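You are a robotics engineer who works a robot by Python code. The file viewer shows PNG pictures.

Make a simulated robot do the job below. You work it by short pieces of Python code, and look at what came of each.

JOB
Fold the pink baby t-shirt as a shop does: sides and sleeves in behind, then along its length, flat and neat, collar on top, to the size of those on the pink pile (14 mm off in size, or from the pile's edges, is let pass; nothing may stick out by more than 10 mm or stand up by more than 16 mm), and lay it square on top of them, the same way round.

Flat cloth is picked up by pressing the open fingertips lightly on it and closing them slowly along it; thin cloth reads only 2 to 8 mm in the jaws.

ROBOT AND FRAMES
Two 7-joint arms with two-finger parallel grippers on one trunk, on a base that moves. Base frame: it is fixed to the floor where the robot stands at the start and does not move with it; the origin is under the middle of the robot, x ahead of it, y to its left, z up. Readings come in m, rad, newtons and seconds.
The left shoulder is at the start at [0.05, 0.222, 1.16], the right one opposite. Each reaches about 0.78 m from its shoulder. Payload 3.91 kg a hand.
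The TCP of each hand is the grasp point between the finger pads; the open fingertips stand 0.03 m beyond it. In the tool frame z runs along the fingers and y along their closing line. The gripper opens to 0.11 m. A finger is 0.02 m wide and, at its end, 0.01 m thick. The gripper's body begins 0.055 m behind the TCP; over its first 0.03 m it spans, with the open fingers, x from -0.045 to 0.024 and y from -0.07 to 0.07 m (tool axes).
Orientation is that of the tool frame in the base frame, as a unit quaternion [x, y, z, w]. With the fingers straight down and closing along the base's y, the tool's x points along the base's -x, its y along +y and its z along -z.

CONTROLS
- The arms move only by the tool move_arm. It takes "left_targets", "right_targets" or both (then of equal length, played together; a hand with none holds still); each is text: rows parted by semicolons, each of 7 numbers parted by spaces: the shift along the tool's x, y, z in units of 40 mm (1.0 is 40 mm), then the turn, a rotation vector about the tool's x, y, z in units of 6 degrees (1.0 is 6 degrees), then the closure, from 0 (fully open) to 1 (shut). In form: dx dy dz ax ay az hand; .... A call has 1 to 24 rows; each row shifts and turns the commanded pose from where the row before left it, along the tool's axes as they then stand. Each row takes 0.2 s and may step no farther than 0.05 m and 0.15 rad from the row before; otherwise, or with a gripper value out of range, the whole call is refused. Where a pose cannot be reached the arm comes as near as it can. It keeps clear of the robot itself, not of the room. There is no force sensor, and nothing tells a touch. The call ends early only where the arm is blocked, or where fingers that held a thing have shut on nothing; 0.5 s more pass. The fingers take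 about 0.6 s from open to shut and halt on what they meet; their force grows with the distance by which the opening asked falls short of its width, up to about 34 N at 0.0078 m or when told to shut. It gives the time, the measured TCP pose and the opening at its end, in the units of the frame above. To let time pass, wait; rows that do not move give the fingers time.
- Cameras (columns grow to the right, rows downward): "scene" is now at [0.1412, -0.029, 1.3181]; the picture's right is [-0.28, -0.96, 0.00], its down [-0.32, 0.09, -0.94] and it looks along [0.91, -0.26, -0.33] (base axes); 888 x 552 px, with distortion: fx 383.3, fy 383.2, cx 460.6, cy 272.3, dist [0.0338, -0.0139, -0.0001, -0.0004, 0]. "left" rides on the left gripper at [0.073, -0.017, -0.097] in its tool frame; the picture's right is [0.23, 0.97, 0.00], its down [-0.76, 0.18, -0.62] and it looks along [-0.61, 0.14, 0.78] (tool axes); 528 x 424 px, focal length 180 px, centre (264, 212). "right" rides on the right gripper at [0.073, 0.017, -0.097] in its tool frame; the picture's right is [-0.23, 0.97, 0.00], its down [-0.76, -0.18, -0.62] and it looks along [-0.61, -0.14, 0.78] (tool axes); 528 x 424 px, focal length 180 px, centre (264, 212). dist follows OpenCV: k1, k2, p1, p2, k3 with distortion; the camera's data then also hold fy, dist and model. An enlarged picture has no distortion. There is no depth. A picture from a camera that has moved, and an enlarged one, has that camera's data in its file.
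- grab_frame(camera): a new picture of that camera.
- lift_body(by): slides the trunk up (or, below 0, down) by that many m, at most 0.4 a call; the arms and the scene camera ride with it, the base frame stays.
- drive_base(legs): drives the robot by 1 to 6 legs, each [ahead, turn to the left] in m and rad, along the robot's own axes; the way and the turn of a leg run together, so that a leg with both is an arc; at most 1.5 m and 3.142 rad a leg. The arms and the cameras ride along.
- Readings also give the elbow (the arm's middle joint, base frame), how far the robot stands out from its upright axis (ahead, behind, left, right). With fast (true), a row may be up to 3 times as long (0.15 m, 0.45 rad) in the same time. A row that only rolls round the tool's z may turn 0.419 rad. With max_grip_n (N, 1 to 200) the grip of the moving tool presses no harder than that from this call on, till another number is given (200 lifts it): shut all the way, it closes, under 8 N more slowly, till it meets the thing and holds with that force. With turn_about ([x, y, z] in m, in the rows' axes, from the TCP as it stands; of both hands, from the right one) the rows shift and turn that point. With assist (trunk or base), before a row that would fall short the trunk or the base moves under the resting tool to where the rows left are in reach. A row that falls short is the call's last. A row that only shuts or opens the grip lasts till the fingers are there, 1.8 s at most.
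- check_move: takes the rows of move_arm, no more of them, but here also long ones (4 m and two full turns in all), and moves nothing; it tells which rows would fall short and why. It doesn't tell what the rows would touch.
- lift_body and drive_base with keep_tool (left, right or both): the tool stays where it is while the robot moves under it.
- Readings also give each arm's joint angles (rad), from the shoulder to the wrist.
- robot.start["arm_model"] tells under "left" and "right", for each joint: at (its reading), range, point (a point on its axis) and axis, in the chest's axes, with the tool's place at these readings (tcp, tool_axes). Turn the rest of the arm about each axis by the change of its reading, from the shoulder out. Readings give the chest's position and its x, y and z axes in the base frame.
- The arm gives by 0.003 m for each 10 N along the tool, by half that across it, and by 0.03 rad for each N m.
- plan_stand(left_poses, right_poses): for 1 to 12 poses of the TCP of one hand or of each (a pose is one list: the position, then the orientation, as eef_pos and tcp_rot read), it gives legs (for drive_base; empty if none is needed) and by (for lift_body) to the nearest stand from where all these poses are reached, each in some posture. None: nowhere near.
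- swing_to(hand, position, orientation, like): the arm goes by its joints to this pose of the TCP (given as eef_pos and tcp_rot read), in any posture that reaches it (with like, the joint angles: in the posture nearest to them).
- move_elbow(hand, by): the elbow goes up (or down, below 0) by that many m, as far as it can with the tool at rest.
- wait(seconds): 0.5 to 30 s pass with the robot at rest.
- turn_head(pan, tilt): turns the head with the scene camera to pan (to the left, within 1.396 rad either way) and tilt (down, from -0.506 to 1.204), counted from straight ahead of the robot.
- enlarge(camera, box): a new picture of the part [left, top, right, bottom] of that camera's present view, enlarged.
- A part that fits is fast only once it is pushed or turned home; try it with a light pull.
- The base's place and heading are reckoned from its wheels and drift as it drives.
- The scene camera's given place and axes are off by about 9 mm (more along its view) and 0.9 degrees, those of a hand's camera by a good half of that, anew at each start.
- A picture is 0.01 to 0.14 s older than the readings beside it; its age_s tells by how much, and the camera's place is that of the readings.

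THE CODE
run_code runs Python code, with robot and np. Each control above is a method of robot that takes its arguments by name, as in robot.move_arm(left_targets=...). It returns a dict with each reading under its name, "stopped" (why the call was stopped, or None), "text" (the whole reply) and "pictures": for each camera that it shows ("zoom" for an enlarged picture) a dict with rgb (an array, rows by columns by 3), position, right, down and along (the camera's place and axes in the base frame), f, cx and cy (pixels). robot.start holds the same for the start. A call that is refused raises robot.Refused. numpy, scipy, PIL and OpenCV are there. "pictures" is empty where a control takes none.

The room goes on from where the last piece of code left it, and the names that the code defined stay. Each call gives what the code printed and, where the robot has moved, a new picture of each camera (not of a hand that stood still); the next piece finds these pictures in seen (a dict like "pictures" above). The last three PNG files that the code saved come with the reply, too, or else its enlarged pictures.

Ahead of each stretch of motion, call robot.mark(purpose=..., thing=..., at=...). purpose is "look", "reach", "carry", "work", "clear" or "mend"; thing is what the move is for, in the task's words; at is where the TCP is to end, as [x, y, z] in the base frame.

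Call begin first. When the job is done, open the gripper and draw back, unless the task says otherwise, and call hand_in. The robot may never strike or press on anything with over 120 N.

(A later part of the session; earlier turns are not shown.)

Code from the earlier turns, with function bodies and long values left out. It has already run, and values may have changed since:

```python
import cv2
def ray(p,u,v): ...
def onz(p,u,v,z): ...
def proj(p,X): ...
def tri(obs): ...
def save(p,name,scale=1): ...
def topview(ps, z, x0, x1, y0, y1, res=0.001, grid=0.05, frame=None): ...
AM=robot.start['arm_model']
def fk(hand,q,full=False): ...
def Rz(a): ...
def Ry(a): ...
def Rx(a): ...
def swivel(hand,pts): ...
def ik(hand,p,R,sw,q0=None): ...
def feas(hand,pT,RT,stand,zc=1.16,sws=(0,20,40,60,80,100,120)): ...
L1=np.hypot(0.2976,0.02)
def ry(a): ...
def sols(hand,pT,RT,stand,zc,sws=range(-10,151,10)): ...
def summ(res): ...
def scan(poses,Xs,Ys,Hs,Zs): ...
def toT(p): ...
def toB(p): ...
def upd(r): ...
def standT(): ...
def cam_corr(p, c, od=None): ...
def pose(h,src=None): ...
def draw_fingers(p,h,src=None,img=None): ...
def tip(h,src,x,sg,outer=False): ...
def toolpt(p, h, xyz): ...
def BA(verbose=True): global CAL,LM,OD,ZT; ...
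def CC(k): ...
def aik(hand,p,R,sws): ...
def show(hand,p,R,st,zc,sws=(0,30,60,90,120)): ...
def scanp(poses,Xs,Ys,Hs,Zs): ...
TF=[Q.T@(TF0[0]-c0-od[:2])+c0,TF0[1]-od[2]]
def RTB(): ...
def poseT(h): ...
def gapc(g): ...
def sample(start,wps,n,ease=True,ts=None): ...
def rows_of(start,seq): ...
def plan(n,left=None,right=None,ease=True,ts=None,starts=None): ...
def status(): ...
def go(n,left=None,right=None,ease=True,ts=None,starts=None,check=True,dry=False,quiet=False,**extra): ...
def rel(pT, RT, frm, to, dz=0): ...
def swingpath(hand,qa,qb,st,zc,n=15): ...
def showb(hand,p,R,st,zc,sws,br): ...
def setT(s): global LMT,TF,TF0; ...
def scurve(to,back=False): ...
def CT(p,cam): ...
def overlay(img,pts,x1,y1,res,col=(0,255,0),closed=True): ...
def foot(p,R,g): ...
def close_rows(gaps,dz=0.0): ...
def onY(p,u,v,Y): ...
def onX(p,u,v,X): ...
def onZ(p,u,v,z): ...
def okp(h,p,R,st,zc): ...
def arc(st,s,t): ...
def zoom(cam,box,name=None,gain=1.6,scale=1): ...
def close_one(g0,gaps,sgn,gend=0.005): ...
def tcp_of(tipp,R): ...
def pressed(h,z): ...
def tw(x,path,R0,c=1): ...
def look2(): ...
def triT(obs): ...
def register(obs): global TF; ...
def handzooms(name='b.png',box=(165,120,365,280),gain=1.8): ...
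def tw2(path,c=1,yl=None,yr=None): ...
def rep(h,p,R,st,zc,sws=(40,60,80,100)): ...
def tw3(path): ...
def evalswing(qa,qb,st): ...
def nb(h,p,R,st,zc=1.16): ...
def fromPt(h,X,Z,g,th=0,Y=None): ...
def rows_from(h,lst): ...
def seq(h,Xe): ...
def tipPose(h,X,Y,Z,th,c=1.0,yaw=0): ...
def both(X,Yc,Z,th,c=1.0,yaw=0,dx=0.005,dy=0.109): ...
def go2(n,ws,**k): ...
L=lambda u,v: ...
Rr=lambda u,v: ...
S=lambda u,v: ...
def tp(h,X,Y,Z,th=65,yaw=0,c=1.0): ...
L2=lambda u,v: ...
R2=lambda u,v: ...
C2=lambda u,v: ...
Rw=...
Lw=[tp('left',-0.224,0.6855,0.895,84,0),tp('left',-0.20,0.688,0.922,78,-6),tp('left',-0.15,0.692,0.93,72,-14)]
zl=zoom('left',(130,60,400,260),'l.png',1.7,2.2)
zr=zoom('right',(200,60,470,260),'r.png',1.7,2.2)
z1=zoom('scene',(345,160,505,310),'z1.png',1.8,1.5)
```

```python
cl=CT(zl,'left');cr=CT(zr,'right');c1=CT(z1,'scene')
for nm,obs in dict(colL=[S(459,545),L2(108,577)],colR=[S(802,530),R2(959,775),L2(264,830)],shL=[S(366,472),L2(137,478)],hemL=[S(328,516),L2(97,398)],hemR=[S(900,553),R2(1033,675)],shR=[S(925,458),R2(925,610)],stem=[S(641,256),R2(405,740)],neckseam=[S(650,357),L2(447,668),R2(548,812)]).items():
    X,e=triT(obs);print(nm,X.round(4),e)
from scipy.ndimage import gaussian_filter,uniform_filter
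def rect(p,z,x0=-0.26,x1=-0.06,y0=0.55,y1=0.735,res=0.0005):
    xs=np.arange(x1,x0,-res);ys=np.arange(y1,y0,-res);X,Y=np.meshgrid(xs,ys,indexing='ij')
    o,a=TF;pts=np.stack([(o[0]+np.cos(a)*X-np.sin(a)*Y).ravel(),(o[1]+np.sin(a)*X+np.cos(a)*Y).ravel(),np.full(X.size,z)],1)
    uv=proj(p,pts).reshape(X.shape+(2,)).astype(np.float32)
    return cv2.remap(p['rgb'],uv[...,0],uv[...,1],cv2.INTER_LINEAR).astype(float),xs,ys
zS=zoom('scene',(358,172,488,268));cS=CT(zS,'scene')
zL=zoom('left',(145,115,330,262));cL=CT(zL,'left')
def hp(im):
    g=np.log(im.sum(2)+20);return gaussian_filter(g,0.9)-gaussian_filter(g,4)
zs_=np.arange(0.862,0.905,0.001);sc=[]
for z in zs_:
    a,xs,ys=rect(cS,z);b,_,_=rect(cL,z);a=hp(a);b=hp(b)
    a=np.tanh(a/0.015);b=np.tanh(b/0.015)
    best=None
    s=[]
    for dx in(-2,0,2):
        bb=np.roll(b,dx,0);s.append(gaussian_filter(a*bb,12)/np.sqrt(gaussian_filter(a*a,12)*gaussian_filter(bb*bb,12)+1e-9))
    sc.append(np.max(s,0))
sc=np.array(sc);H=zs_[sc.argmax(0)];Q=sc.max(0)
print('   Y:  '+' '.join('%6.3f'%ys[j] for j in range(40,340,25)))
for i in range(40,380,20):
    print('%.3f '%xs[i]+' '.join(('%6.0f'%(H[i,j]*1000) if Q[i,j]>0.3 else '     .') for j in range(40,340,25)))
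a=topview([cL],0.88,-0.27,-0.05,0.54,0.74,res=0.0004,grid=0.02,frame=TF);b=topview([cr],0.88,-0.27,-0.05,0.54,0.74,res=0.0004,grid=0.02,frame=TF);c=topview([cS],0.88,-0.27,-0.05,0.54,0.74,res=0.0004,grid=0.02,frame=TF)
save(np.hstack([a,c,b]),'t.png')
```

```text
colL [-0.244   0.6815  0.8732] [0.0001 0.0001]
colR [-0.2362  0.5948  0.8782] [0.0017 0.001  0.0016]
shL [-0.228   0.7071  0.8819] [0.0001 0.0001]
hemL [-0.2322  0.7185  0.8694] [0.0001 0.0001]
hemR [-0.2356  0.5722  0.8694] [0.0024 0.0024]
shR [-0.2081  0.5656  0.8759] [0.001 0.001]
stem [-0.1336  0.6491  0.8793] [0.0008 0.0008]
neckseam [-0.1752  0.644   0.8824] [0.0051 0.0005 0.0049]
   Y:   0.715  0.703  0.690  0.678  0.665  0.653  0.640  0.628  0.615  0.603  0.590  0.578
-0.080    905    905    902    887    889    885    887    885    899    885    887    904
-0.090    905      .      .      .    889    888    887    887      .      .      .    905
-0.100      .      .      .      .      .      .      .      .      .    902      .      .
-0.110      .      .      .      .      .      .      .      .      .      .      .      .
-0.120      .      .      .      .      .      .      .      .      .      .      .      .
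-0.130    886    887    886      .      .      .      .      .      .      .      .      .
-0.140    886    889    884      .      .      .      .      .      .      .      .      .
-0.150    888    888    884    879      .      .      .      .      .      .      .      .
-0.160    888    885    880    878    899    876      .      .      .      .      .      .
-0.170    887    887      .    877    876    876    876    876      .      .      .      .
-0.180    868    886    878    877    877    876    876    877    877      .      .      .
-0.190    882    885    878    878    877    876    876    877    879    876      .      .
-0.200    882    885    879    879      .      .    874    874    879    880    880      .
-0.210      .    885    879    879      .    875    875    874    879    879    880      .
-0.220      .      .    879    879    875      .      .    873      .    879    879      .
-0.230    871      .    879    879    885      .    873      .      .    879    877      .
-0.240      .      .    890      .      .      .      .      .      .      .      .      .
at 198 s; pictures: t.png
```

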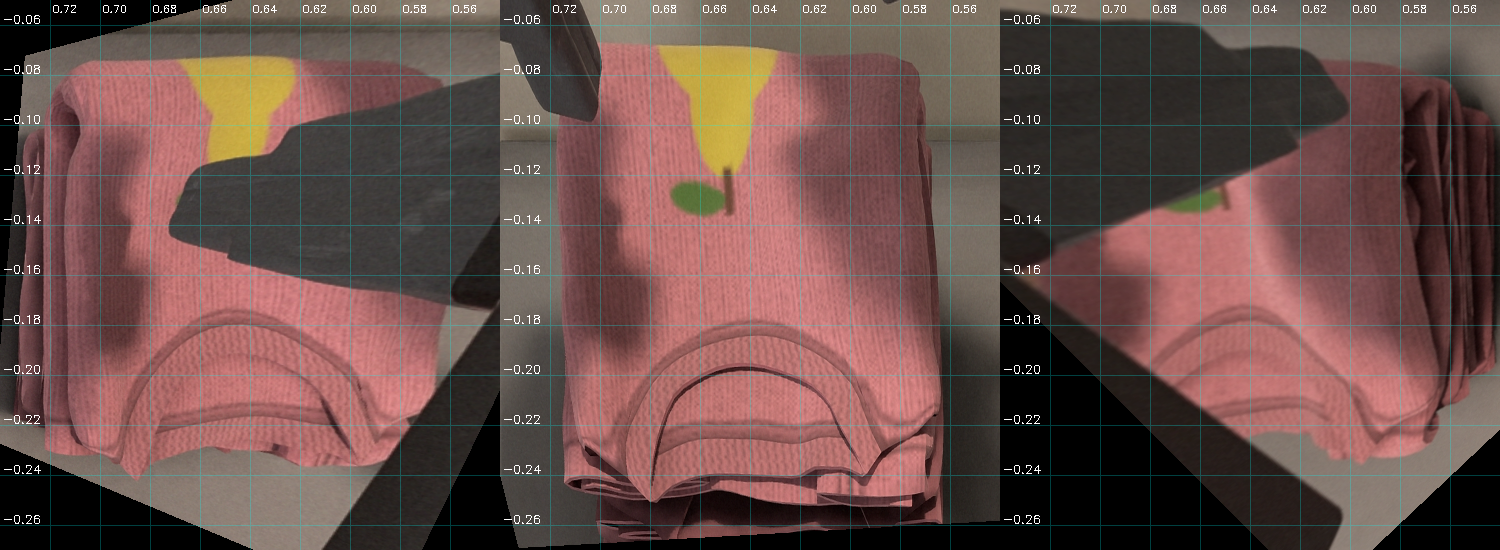

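```python
zR=zoom('right',(240,130,450,265));cR=CT(zR,'right')
def sweep(cA,cB,sg=0.9,win=12,thr=0.3,sh=(-2,0,2)):
    sc=[]
    def hp(im):
        g=np.log(im.sum(2)+20);return gaussian_filter(g,sg)-gaussian_filter(g,3.5)
    for z in zs_:
        a,xs,ys=rect(cA,z);b,_,_=rect(cB,z);a=hp(a);b=hp(b)
        a=np.tanh(a/0.012);b=np.tanh(b/0.008)
        s=[]
        for dx in sh:
            bb=np.roll(b,dx,0);s.append(gaussian_filter(a*bb,win)/np.sqrt(gaussian_filter(a*a,win)*gaussian_filter(bb*bb,win)+1e-9))
        sc.append(np.max(s,0))
    sc=np.array(sc);H=zs_[sc.argmax(0)];Q=sc.max(0)
    print('   Y:  '+' '.join('%6.3f'%ys[j] for j in range(40,340,20)))
    for i in range(40,380,20):
        print('%.3f '%xs[i]+' '.join(('%6.0f'%(H[i,j]*1000) if Q[i,j]>thr else '     .') for j in range(40,340,20)))
sweep(cS,cR,thr=0.2)
sweep(cS,cL,thr=0.2)
save(np.clip(zR['rgb']*2.4,0,255).astype(np.uint8),'r.png',2.3)
save(np.clip(zS['rgb']*1.7,0,255).astype(np.uint8),'z1.png',1.5)
```

```text
Y:   0.715  0.705  0.695  0.685  0.675  0.665  0.655  0.645  0.635  0.625  0.615  0.605  0.595  0.585  0.575
-0.080    904    904    904    904    903    903    903    903    903    902    902    902    903    884    884
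-0.090    905      .      .      .      .    902      .      .      .      .      .      .      .    905    863
-0.100      .      .      .      .      .    901      .    905      .      .      .      .      .      .    866
-0.110      .      .      .      .      .      .    868      .      .      .      .      .      .      .    867
-0.120      .      .      .      .      .    867    869      .      .      .      .      .      .      .    867
-0.130      .      .      .      .      .      .      .    882      .    894    870      .      .      .    867
-0.140      .      .      .      .      .    881    880      .      .      .    873    876      .      .    899
-0.150      .      .    885    886      .    903    905    902      .      .      .      .      .      .    889
-0.160      .      .    885    904      .      .    905      .      .      .      .      .      .      .    888
-0.170      .      .      .    882    882      .    876    876      .      .      .    874    871    871    874
-0.180      .      .    875    875    874    876    876    876    863      .      .      .    874      .    872
-0.190      .      .      .    875    877    877    875    876    876      .    873    883    874      .      .
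-0.200      .      .      .    871    877    877    876    888      .      .    873    882    882      .    886
-0.210    896      .      .      .      .    877    876    875    871      .    904    905    882    882    879
-0.220      .    867      .      .      .      .      .    875      .    883    894    905    904    875      .
-0.230      .    880      .      .      .      .      .    869    869      .      .      .    904    903    882
-0.240      .    884    884    884      .      .      .    870    864    874    904      .    868    871    870
   Y:   0.715  0.705  0.695  0.685  0.675  0.665  0.655  0.645  0.635  0.625  0.615  0.605  0.595  0.585  0.575
-0.080    905    905    903    900    889    889    888    886    887    885    899    885    886    899    904
-0.090    905      .      .    881    881    889    888    888    887    887      .      .      .    890    905
-0.100    890      .      .    893      .    889      .      .      .      .      .    902      .      .      .
-0.110    874      .      .      .      .      .      .      .      .      .      .    902      .      .      .
-0.120    887      .    889      .      .      .      .      .      .      .      .      .      .      .      .
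-0.130    886    886    887    884    883    882      .      .      .      .      .      .      .      .      .
-0.140    886    889    885    884      .      .      .      .      .      .      .      .      .      .      .
-0.150    888    888    884    883    879    897    898      .      .      .      .      .      .      .      .
-0.160    888    888    884    880    878    899    876    876      .      .      .      .      .      .      .
-0.170    887    887      .    878    877    876    876    876    875    876      .      .      .      .      .
-0.180    868    886    880    878    877    877    876    876    876    877    878    875      .      .      .
-0.190    882    885      .    878    878    877    876    876    876    877    879    876    875      .      .
-0.200    882    884    885    879    879    878      .    877    874    874    879    879    880    881      .
-0.210    870    885    885    879    879    877    875    875    874    874    879    879    880    880    877
-0.220    870    878      .    879    879    875    875    874    873    870    876    879    879    879      .
-0.230    871    872    879    879    879    885    890    871    873    870    870    879    879    877      .
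-0.240      .    881    890    870      .      .      .      .    863    871    870      .    879    866    870
at 198 s; pictures: r.png, z1.png
```

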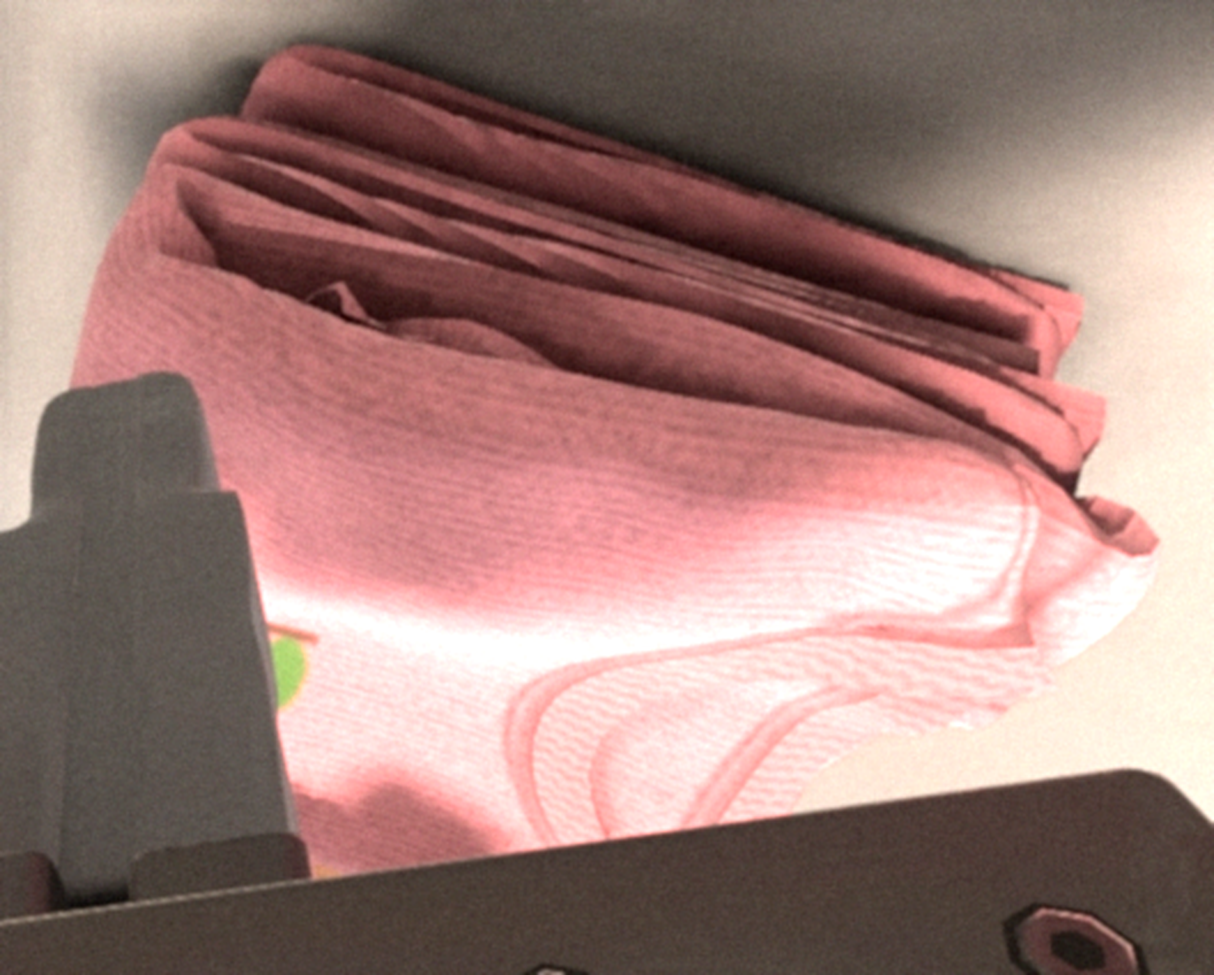

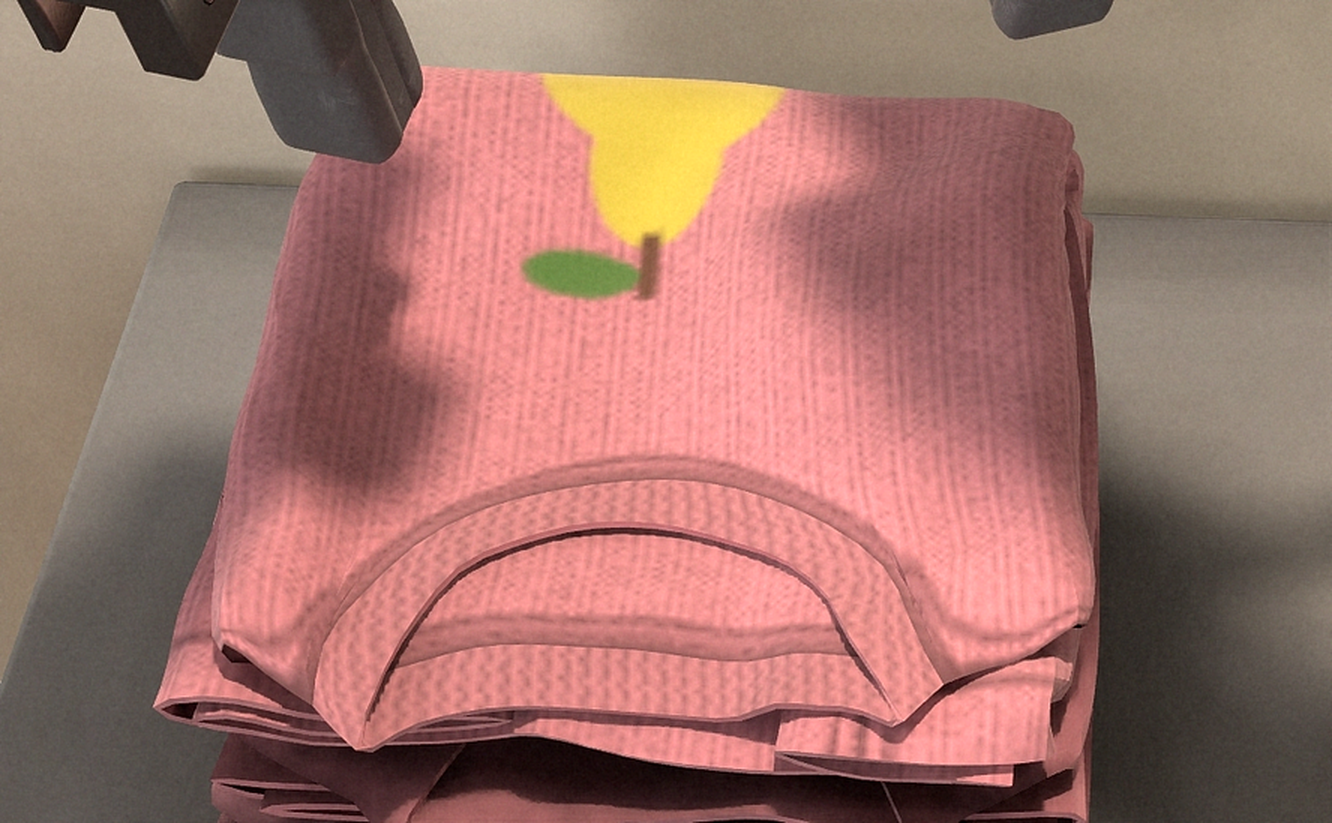

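```python
R3=lambda u,v:(cR,u/2.3,v/2.3)
for u,v in((215,265),(320,310),(450,350),(560,372),(700,400),(850,430),(960,445)):
    # side outline of top half: Y from the head camera's outline
    out=[]
    for Y in(0.566,0.570,0.574):out.append(onY(*R3(u,v),Y).round(4).tolist())
    print((u,v),out)
for u,v in((1072,130),(1066,200),(1075,300),(1080,400),(1085,500),(1092,600)):
    print('head',(u,v),onZ(cS,u/1.5,v/1.5,0.881).round(4))
im=np.clip(zL['rgb']*2.0,0,255).astype(np.uint8);save(im,'l.png',2.3)
for u,v in((380,862),(440,852),(490,845),(722,780),(755,735)):
    print('left sil',[onY(*L2(u,v),Y).round(4).tolist() for Y in(0.572,0.58,0.59)])
```

```text
(215, 265) [[-0.0991, 0.566, 0.901], [-0.0977, 0.57, 0.8943], [-0.0963, 0.574, 0.8876]]
(320, 310) [[-0.1145, 0.566, 0.9023], [-0.1139, 0.57, 0.8957], [-0.1134, 0.574, 0.889]]
(450, 350) [[-0.132, 0.566, 0.9003], [-0.1324, 0.57, 0.8935], [-0.1328, 0.574, 0.8868]]
(560, 372) [[-0.1463, 0.566, 0.8958], [-0.1474, 0.57, 0.8888], [-0.1486, 0.574, 0.8818]]
(700, 400) [[-0.1648, 0.566, 0.8901], [-0.167, 0.57, 0.8828], [-0.1691, 0.574, 0.8755]]
(850, 430) [[-0.185, 0.566, 0.8838], [-0.1883, 0.57, 0.8761], [-0.1915, 0.574, 0.8685]]
(960, 445) [[-0.2004, 0.566, 0.8772], [-0.2045, 0.57, 0.8692], [-0.2086, 0.574, 0.8612]]
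head (1072, 130) [-0.082   0.5726  0.881 ]
head (1066, 200) [-0.1037  0.5728  0.881 ]
head (1075, 300) [-0.133  0.57   0.881]
head (1080, 400) [-0.1605  0.5681  0.881 ]
head (1085, 500) [-0.1864  0.5662  0.881 ]
head (1092, 600) [-0.2107  0.5642  0.881 ]
left sil [[-0.2055, 0.572, 0.8838], [-0.2048, 0.58, 0.89], [-0.2038, 0.59, 0.8976]]
left sil [[-0.1866, 0.572, 0.8859], [-0.1866, 0.58, 0.8919], [-0.1866, 0.59, 0.8994]]
left sil [[-0.1707, 0.572, 0.8881], [-0.1714, 0.58, 0.894], [-0.1721, 0.59, 0.9015]]
left sil [[-0.0877, 0.572, 0.8858], [-0.0915, 0.58, 0.8919], [-0.0964, 0.59, 0.8994]]
left sil [[-0.0668, 0.572, 0.8697], [-0.0715, 0.58, 0.8763], [-0.0773, 0.59, 0.8846]]
at 198 s; pictures: l.png
```

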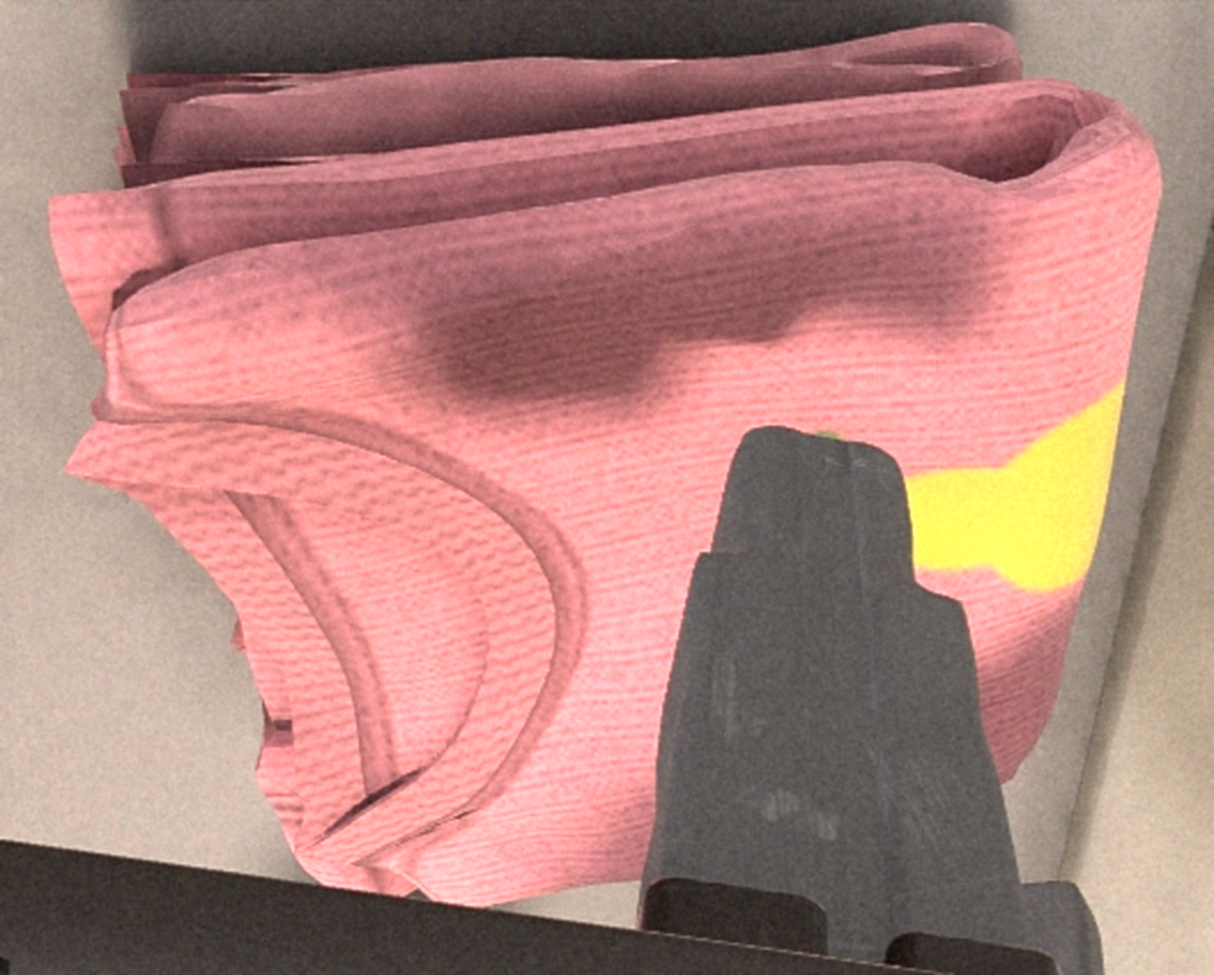

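```python
Lw=[tp('left',-0.10,0.696,0.915,70,-16),tp('left',-0.087,0.696,0.897,70,-16),tp('left',-0.087,0.696,0.875,70,-16)]
Rw=[tp('right',-0.114,0.583,0.915,72,18),tp('right',-0.118,0.585,0.899,72,18),tp('right',-0.118,0.585,0.876,72,18)]
robot.mark(purpose='work',thing='pink baby t-shirt',at=[float(v) for v in toB(Lw[-1][0])])
r=go(10,left=Lw,right=Rw,ts=[0,0.4,0.62,1])
z1=zoom('scene',(345,160,505,310),'z1.png',1.8,1.5)
zl=zoom('left',(100,60,370,260));zr=zoom('right',(200,60,470,260))
save(np.hstack([np.clip(zl['rgb']*1.9,0,255),np.clip(zr['rgb']*1.9,0,255)]).astype(np.uint8),'b.png',1.3)
```

```text
["left joints allow a turn about the tool's z of: [1.571, -4.538]", "right joints allow a turn about the tool's z of: [4.538, -1.92]"]
stand [-0.743  0.555  5.983] zc 1.1611 out [0.7, 0.29, 0.3, 0.3] t 200.5
left [-0.097   0.6991  0.9036] z [ 0.33  -0.097 -0.939] y [ 0.904 -0.255  0.344] gap 0.0 E [-0.428  0.824  1.088] sw 66 [ 1.299  0.098 -1.189  0.691  1.073 -1.232 -1.4  ]
right [-0.1275  0.5818  0.9055] z [ 0.297  0.095 -0.95 ] y [-0.902 -0.299 -0.312] gap 0.0 E [-0.394  0.369  1.05 ] sw 50 [ 1.15   0.056 -0.965  0.948  0.737 -1.459 -1.093]
at 200 s; pictures: scene, right, left, z1.png, b.png
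```

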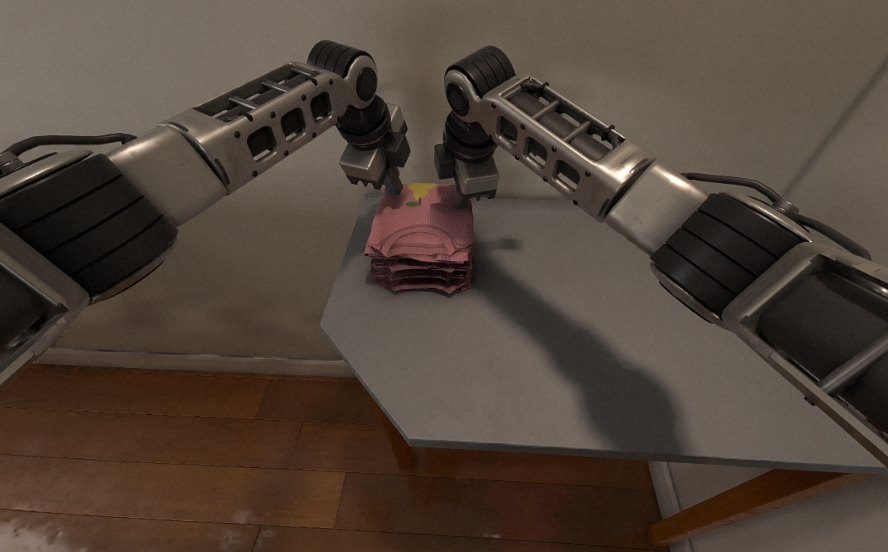

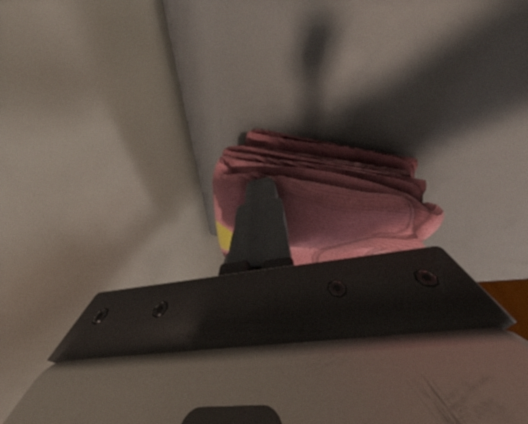

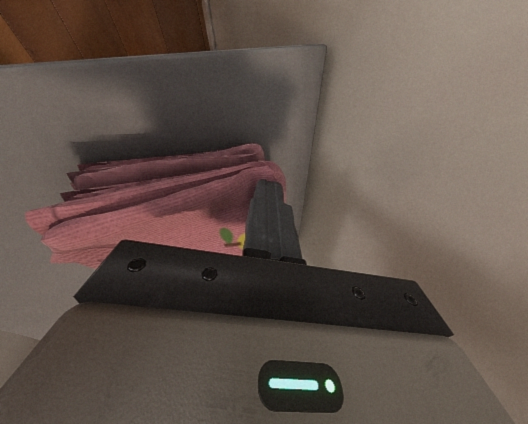

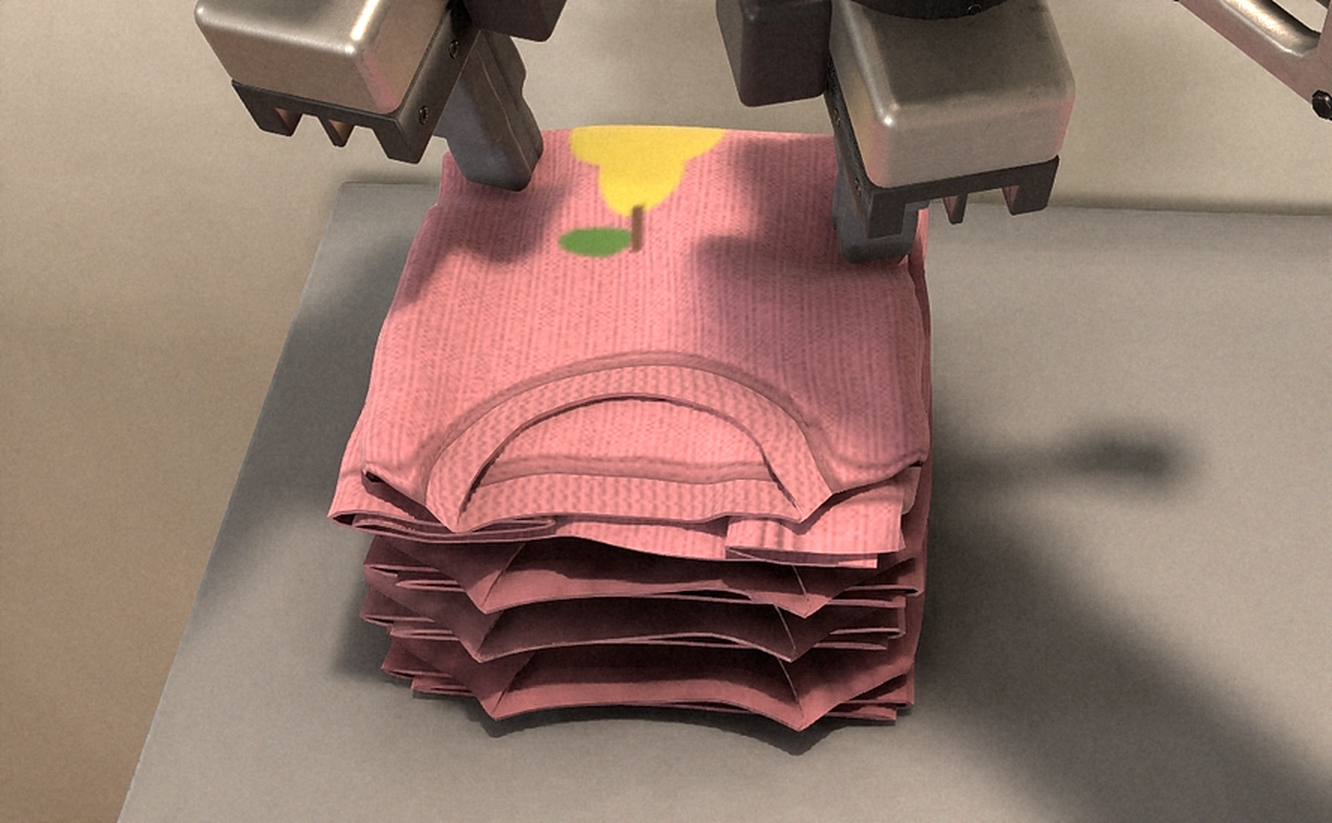

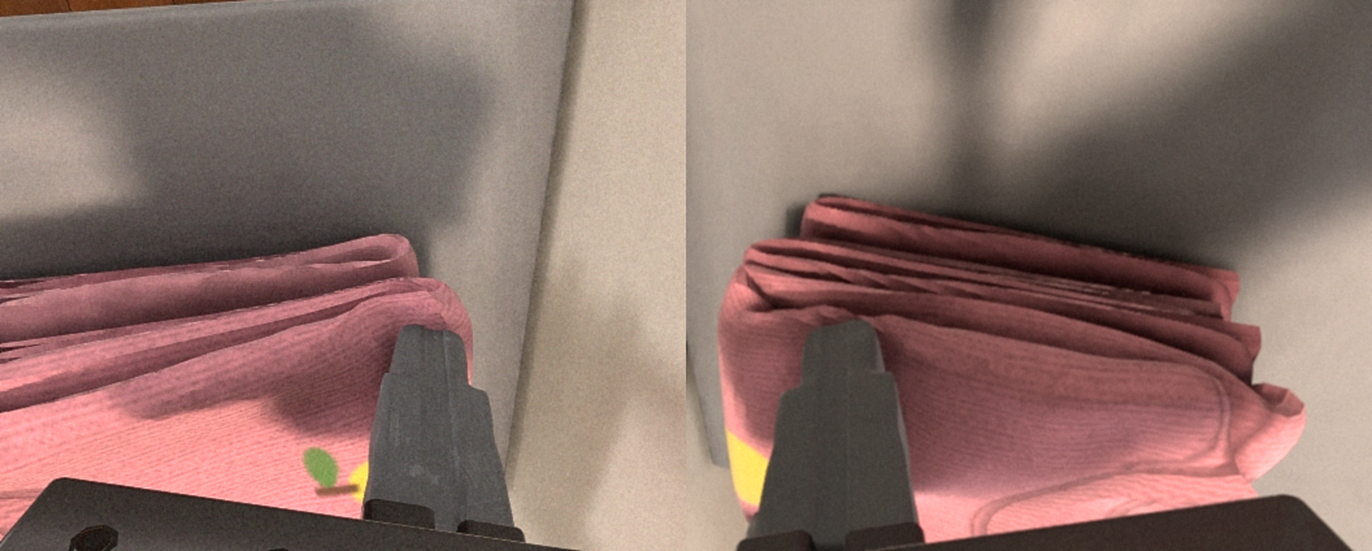

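```python
def hop(h,a,b,zb,th0,th1,yaw0,yaw1,end):
    m=(np.array(a)+b)/2
    return [tp(h,a[0],a[1],0.894,th0,yaw0),tp(h,m[0],m[1],0.904,(th0+th1)/2,(yaw0+yaw1)/2),tp(h,b[0],b[1],0.894,th1,yaw1),tp(h,b[0],b[1],zb,th1,yaw1),tp(h,b[0],b[1],zb,th1,yaw1),tp(h,b[0],b[1],0.896,th1,yaw1),end]
Lw=hop('left',(-0.087,0.696),(-0.146,0.698),0.874,70,77,-16,-12,tp('left',-0.165,0.70,0.945,74,-10))
Rw=hop('right',(-0.118,0.585),(-0.158,0.583),0.874,72,77,18,12,tp('right',-0.17,0.582,0.945,74,10))
robot.mark(purpose='work',thing='pink baby t-shirt',at=[float(v) for v in toB(Lw[3][0])])
r=go(21,left=Lw,right=Rw,ts=[0,0.15,0.28,0.41,0.58,0.66,0.8,1],ease=False)
z1=zoom('scene',(345,160,505,310),'z1.png',1.8,1.5)
zl=zoom('left',(130,60,400,260),'l.png',1.7,2.2);zr=zoom('right',(130,60,400,260),'r.png',2.0,2.2)
```

```text
["left joints allow a turn about the tool's z of: [1.92, -4.712]", "right joints allow a turn about the tool's z of: [4.014, -2.269]"]
stand [-0.743  0.555  5.983] zc 1.1601 out [0.62, 0.29, 0.37, 0.31] t 205.1
left [-0.1728  0.7018  0.9729] z [ 0.273 -0.041 -0.961] y [ 0.947 -0.166  0.276] gap 0.0 E [-0.443  0.891  1.1  ] sw 69 [ 1.335  0.332 -1.19   1.271  1.103 -1.553 -0.998]
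right [-0.1778  0.5806  0.9729] z [ 0.266  0.045 -0.963] y [-0.948 -0.166 -0.27 ] gap 0.0 E [-0.389  0.353  1.059] sw 51 [ 1.185  0.113 -0.939  1.257  0.777 -1.761 -0.801]
at 205 s; pictures: scene, right, left, z1.png, l.png, r.png
```

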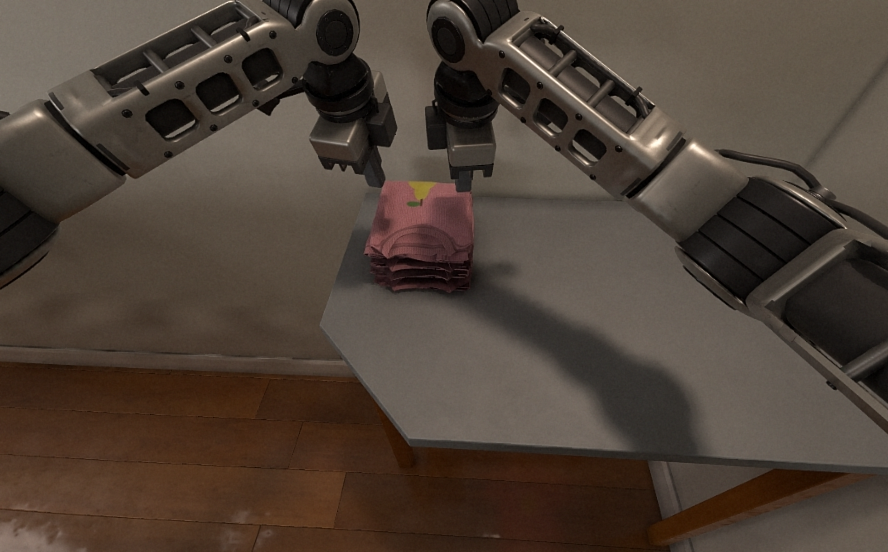

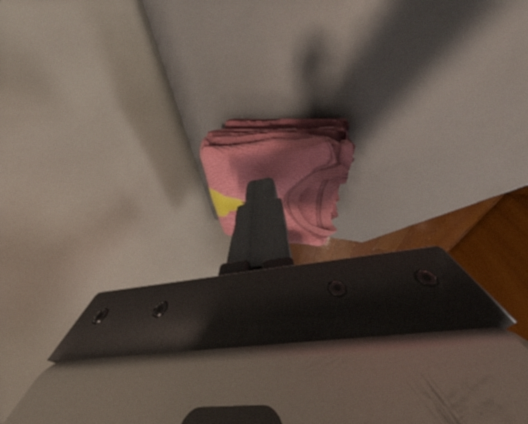

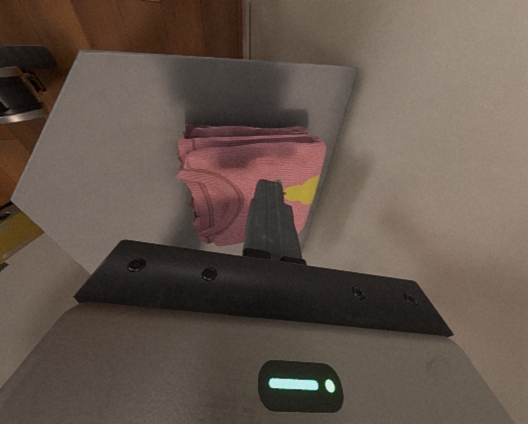

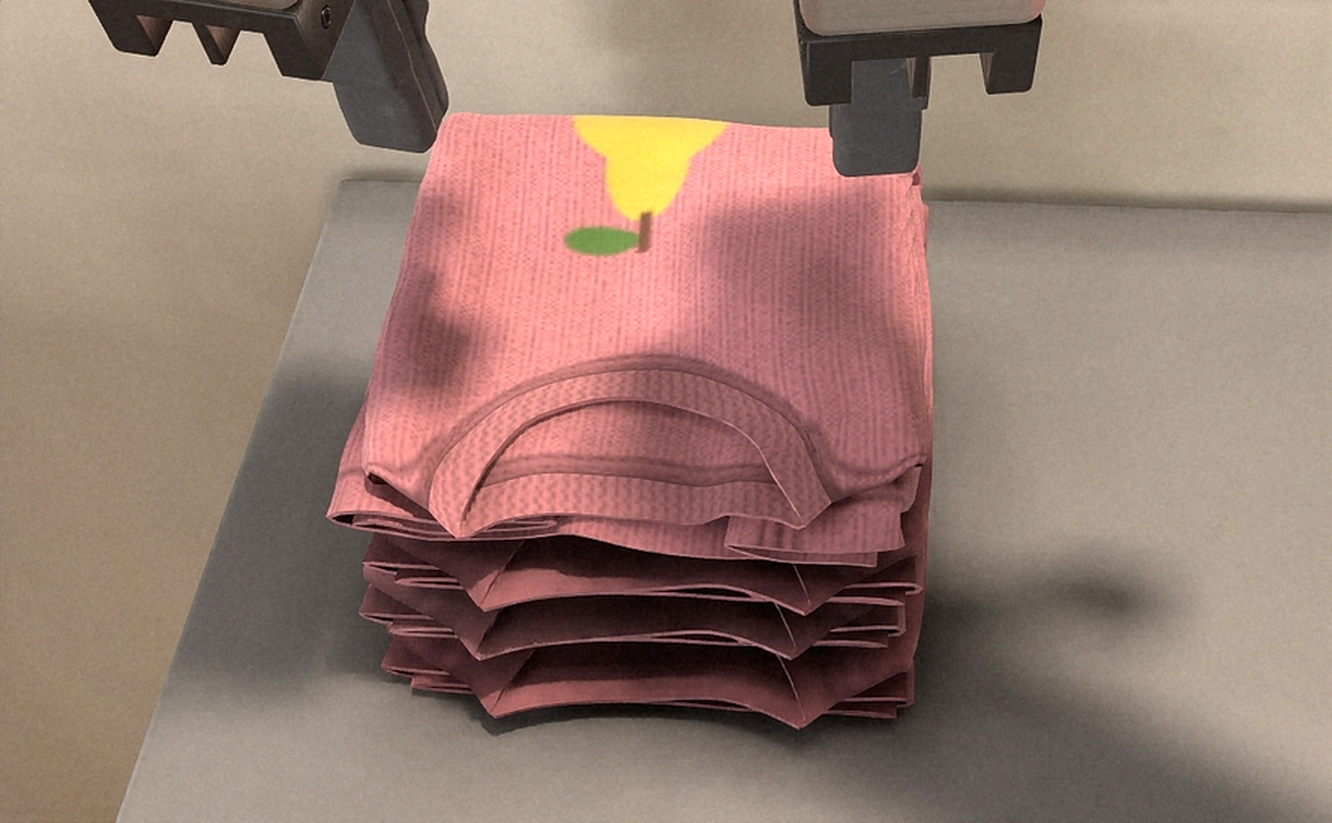

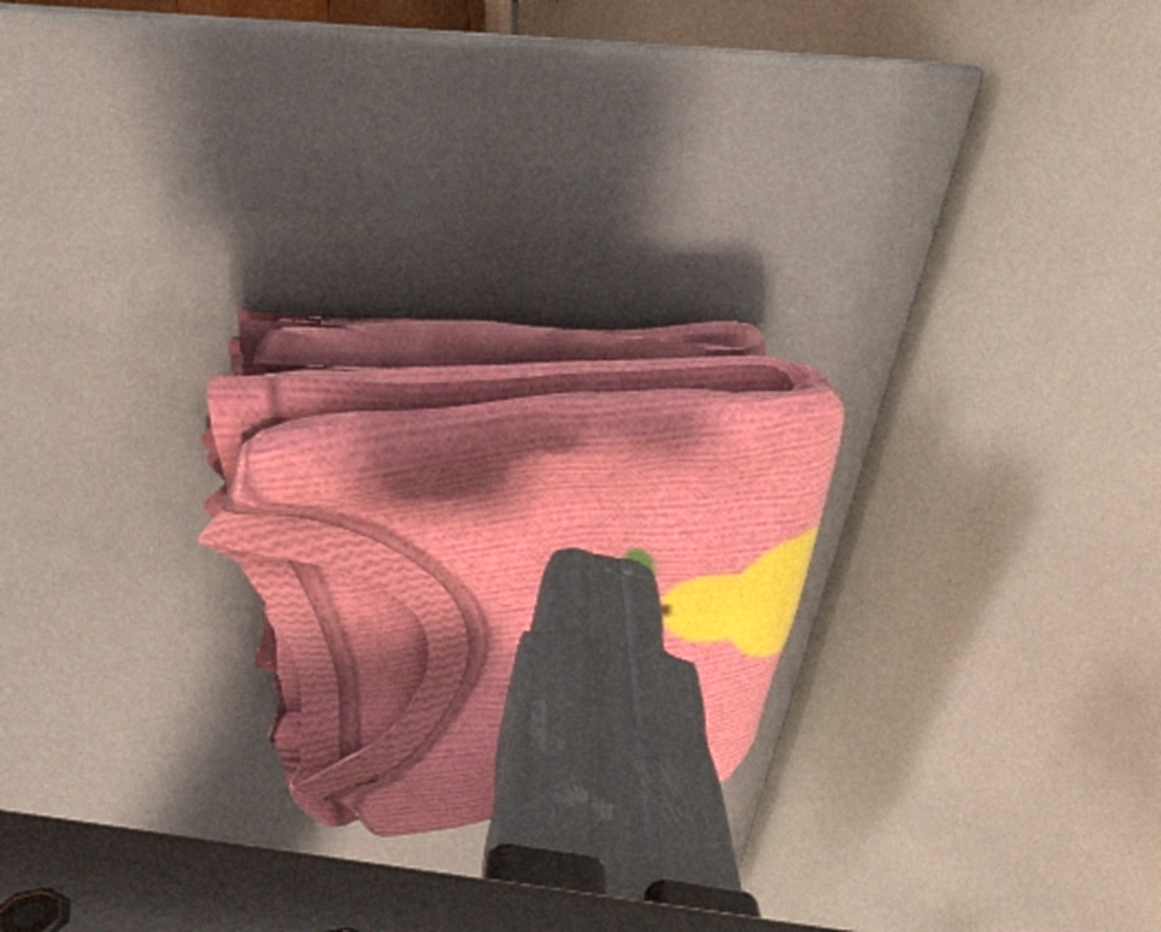

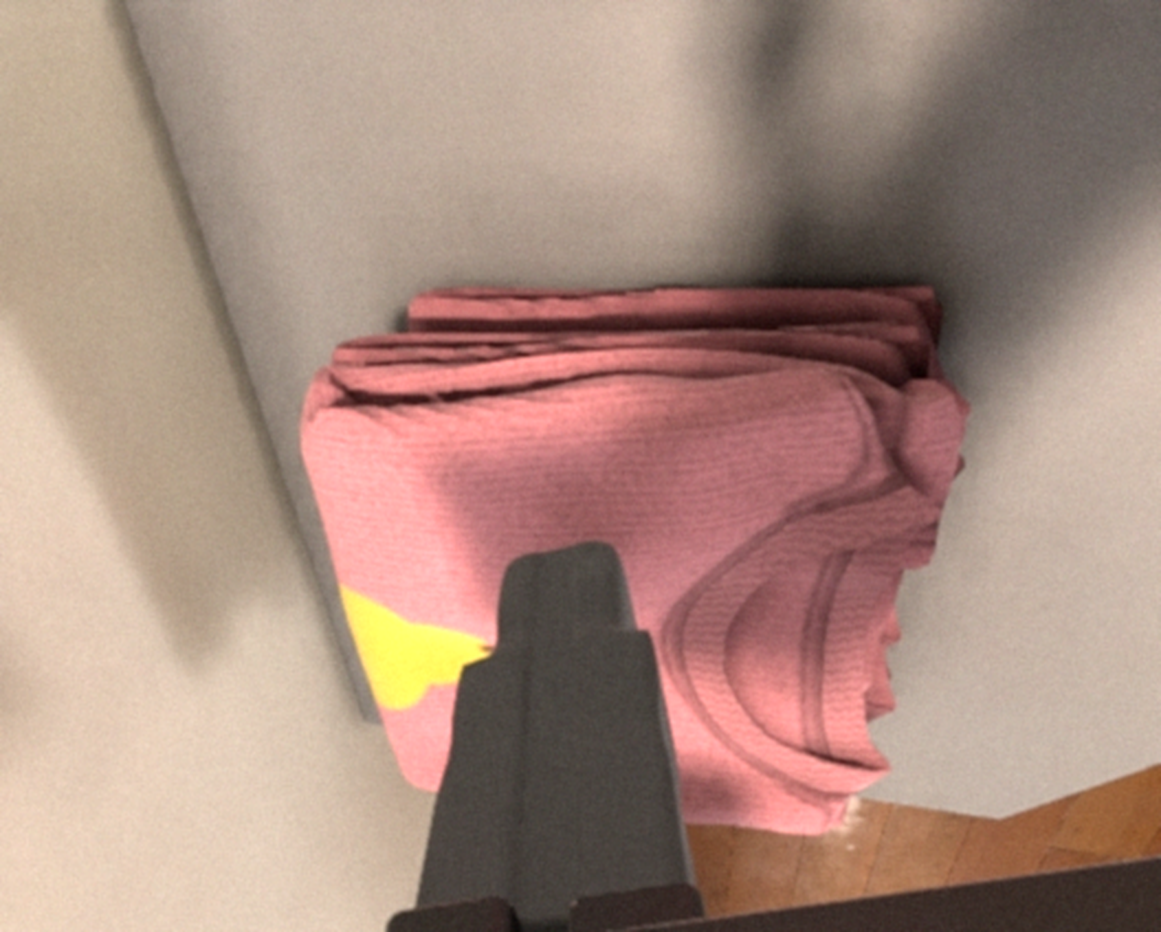

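```python
cl=CT(zl,'left');cr=CT(zr,'right');c1=CT(z1,'scene')
for nm,obs in dict(colL=[S(461,538),L2(199,542),R2(889,769)],colR=[S(800,527),L2(293,785),R2(935,520)],shL=[S(366,468),L2(245,445),R2(822,833)],hemL=[S(326,515),L2(208,378),R2(858,798)],hemR=[S(902,550),R2(945,384)],shR=[S(922,456),R2(845,374),L2(378,835)],foldL=[S(445,117),L2(839,400),R2(410,785)],foldR=[L2(724,778),R2(305,425)],stem=[S(646,213),L2(668,610),R2(480,649)]).items():
    X,e=triT(obs);print(nm,X.round(4),e)
zS=zoom('scene',(358,172,488,268));cS=CT(zS,'scene')
zL=zoom('left',(170,118,335,256));cL=CT(zL,'left')
zR=zoom('right',(192,112,362,252));cR=CT(zR,'right')
sweep(cS,cL,thr=0.25);sweep(cS,cR,thr=0.22)
a=topview([cL],0.879,-0.27,-0.05,0.54,0.74,res=0.0004,grid=0.02,frame=TF);b=topview([cR],0.879,-0.27,-0.05,0.54,0.74,res=0.0004,grid=0.02,frame=TF);c=topview([cS],0.879,-0.27,-0.05,0.54,0.74,res=0.0004,grid=0.02,frame=TF)
save(np.hstack([a,c,b]),'t.png')
```

```text
colL [-0.2432  0.6817  0.8754] [0.0014 0.0003 0.0013]
colR [-0.2367  0.5968  0.8783] [0.002  0.0008 0.0019]
shL [-0.2273  0.708   0.8825] [0.001  0.0006 0.001 ]
hemL [-0.235   0.7161  0.8654] [0.0053 0.0019 0.0064]
hemR [-0.2338  0.5709  0.8672] [0.0014 0.0014]
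shR [-0.2125  0.5662  0.8793] [0.0006 0.0008 0.0008]
foldL [-0.0842  0.7135  0.8875] [0.0006 0.0004 0.0004]
foldR [-0.0892  0.5782  0.8912] [0.0012 0.0012]
stem [-0.1191  0.6496  0.8819] [0.001  0.0004 0.0008]
   Y:   0.715  0.705  0.695  0.685  0.675  0.665  0.655  0.645  0.635  0.625  0.615  0.605  0.595  0.585  0.575
-0.080      .      .    886    884    884    886    886    884    884    884    884    884    903    903      .
-0.090    885    870    887    887    887    887    886    886    887      .      .      .      .      .      .
-0.100    885    885    870    885    886    886      .      .    887      .      .      .    905      .      .
-0.110    884    889      .    884    884      .      .      .      .      .      .      .      .      .      .
-0.120    883    863      .    882      .    880    880      .      .      .      .      .      .      .      .
-0.130    863    863      .      .    881    880      .      .      .      .      .      .      .      .      .
-0.140    864    863      .      .      .      .      .      .      .      .      .      .      .      .      .
-0.150    884    884    880    877    877      .      .      .      .      .      .      .      .      .      .
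-0.160    884    884    880    877    877    867    875      .      .      .      .      .      .      .      .
-0.170    885    885    878    877    877    876    875    875    875    875      .      .      .      .      .
-0.180    885    885    881    878    877    876    876    875    876    876    876    874      .    886      .
-0.190      .    885    881    878    878    877    876    876    876    873    882    875    875      .      .
-0.200    881    881    878    879    879      .      .    876    876    873    882    879    879      .      .
-0.210    870    885      .    879    879    877    876    874    874    873    875    879    879    880      .
-0.220    870    885      .    880    880    877      .    873    896    873      .    879    879    878      .
-0.230    871    873    879    879    880    874    866    873    862      .      .    872    879      .    876
-0.240      .      .    879    879      .      .      .      .    862    862      .      .      .    866    866
   Y:   0.715  0.705  0.695  0.685  0.675  0.665  0.655  0.645  0.635  0.625  0.615  0.605  0.595  0.585  0.575
-0.080      .    887    889    889    887    885    885    886    887    886    884    883    905      .      .
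-0.090      .    890    890    889    890    890    888    888    887    905    887    865      .      .      .
-0.100      .      .      .    889    890    890    889    864    891    892    866      .      .      .    864
-0.110      .      .      .      .      .    889    873    873    891    892    866    866      .      .    876
-0.120    898      .      .      .      .      .    875    885    892    893    865    877    888    888      .
-0.130    898      .      .      .      .    870      .      .      .      .    870    876      .      .    899
-0.140      .      .      .      .      .      .      .      .      .      .      .      .      .      .    898
-0.150      .      .      .      .      .      .      .      .      .      .      .      .    877      .    895
-0.160      .      .      .      .      .      .      .      .      .      .      .      .    877    892    892
-0.170      .      .      .      .      .      .    874    875      .      .      .    878    877    892    892
-0.180      .      .    884    870    874    874    874    875    875    880      .    878    877    892    892
-0.190    883    901    884    875    877    875    875    875    875      .    881    882      .      .    892
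-0.200    883    883    874    875    877    877    875    875    875      .    893    883    883      .    890
-0.210    882    899      .    883    883    877    875    875    874    874      .    865    883    883      .
-0.220    880    899    885    883    883    877    898    899    874    874      .    866    883      .    876
-0.230    894    897      .    882    882    873    872    899    874    869      .      .      .    875    877
-0.240    891    891      .    879    880      .      .    874    873      .      .      .      .    875    878
at 205 s; pictures: t.png
```

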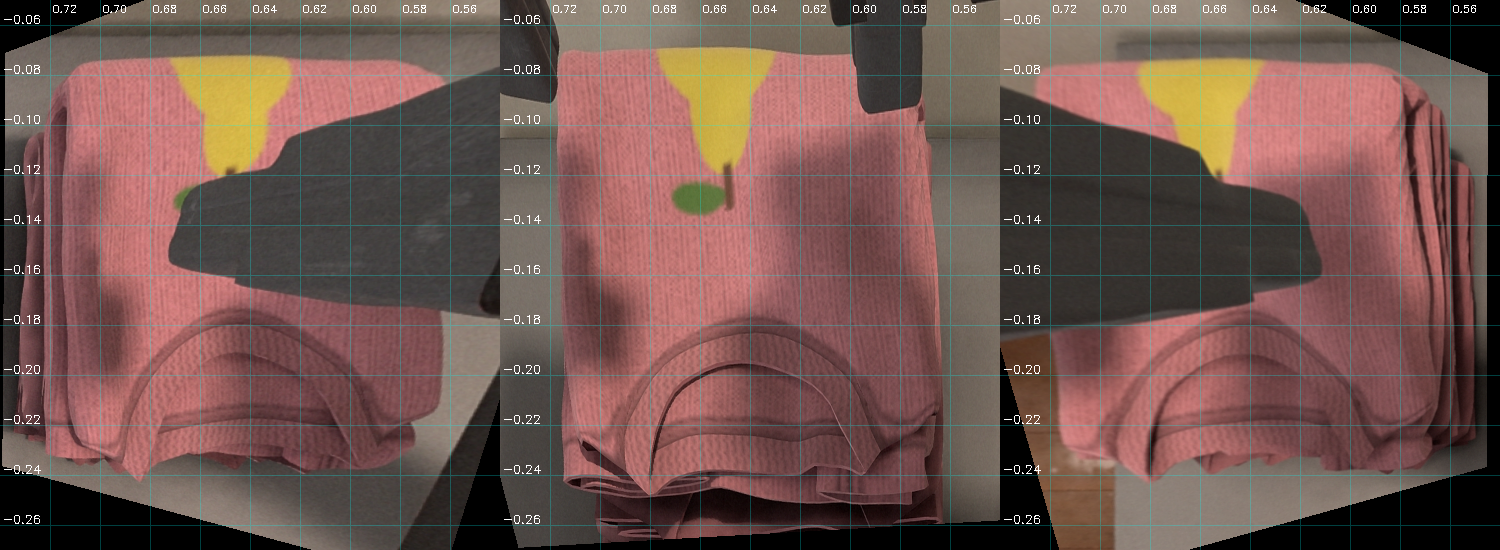

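```python
Lw=[tp('left',-0.24,0.735,0.975,64,-8,0.5),tp('left',-0.32,0.775,0.985,52,-6,0.0)]
Rw=[tp('right',-0.24,0.55,0.975,64,8,0.5),tp('right',-0.32,0.50,0.985,52,6,0.0)]
st=standT()
for h,w in(('left',Lw),('right',Rw)):
    print(h,[(r[0],r[2].round(3).tolist()) for r in nb(h,w[-1][0],w[-1][1],st) if r[0] in(40,50,60,70)])
robot.mark(purpose='clear',thing='pink baby t-shirt',at=[float(v) for v in toB(Rw[-1][0])])
r=go(11,left=Lw,right=Rw)
z1=zoom('scene',(345,160,505,310),'z1.png',1.8,1.5)
zl=zoom('left',(205,135,345,247));zr=zoom('right',(190,135,330,247))
save(np.hstack([np.clip(zl['rgb']*1.7,0,255),np.clip(zr['rgb']*1.7,0,255)]).astype(np.uint8),'b.png',1.3)
```

```text
Traceback (most recent call last):
  File "code102", line 3, in nb
    def nb(h,p,R,st,zc=1.16): return [r for r in sols(h,p,R,st,zc) if r[1][5]<0 and r[1][1]<1.5]
                                                 ~~~~^^^^^^^^^^^^^
  File "code10", line 30, in sols
    for sw,q,E,mg,D in aik(hand,Rb.T@(np.array(pT)-o),Rb.T@RT,sws):
                       ~~~^^^^^^^^^^^^^^^^^^^^^^^^^^^^^^^^^^^^^^^^
  File "code20", line 4, in aik
    o=_aik(hand,p,R,sws)
  File "code10", line 8, in aik
    bend=np.pi-np.arccos((L1**2+L2**2-D*D)/(2*L1*L2))
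                                ~~^^~
TypeError: unsupported operand type(s) for ** or pow(): 'function' and 'int'
at 205 s; pictures: none, as the robot has not moved
```

```python
Lpx=L2
pts=np.array(AM['left']['point'],float);L2=float(np.linalg.norm(pts[5]-pts[3]));print(L1,L2)
try:
    for h,w in(('left',Lw),('right',Rw)):
        print(h,[(r[0],r[2].round(3).tolist()) for r in nb(h,w[-1][0],w[-1][1],st) if r[0] in(40,50,60,70)])
except Exception as e: print('helper',e)
go(11,left=Lw,right=Rw,dry=True)
```

```text
0.29827128591267377 0.28864140382141995
left [(40, [-0.581, 0.954, 0.958]), (50, [-0.582, 0.987, 0.99]), (60, [-0.582, 1.013, 1.028]), (70, [-0.583, 1.032, 1.069])]
right [(70, [-0.415, 0.214, 1.069])]
CHECK: every row is in reach
at 205 s; pictures: scene
```

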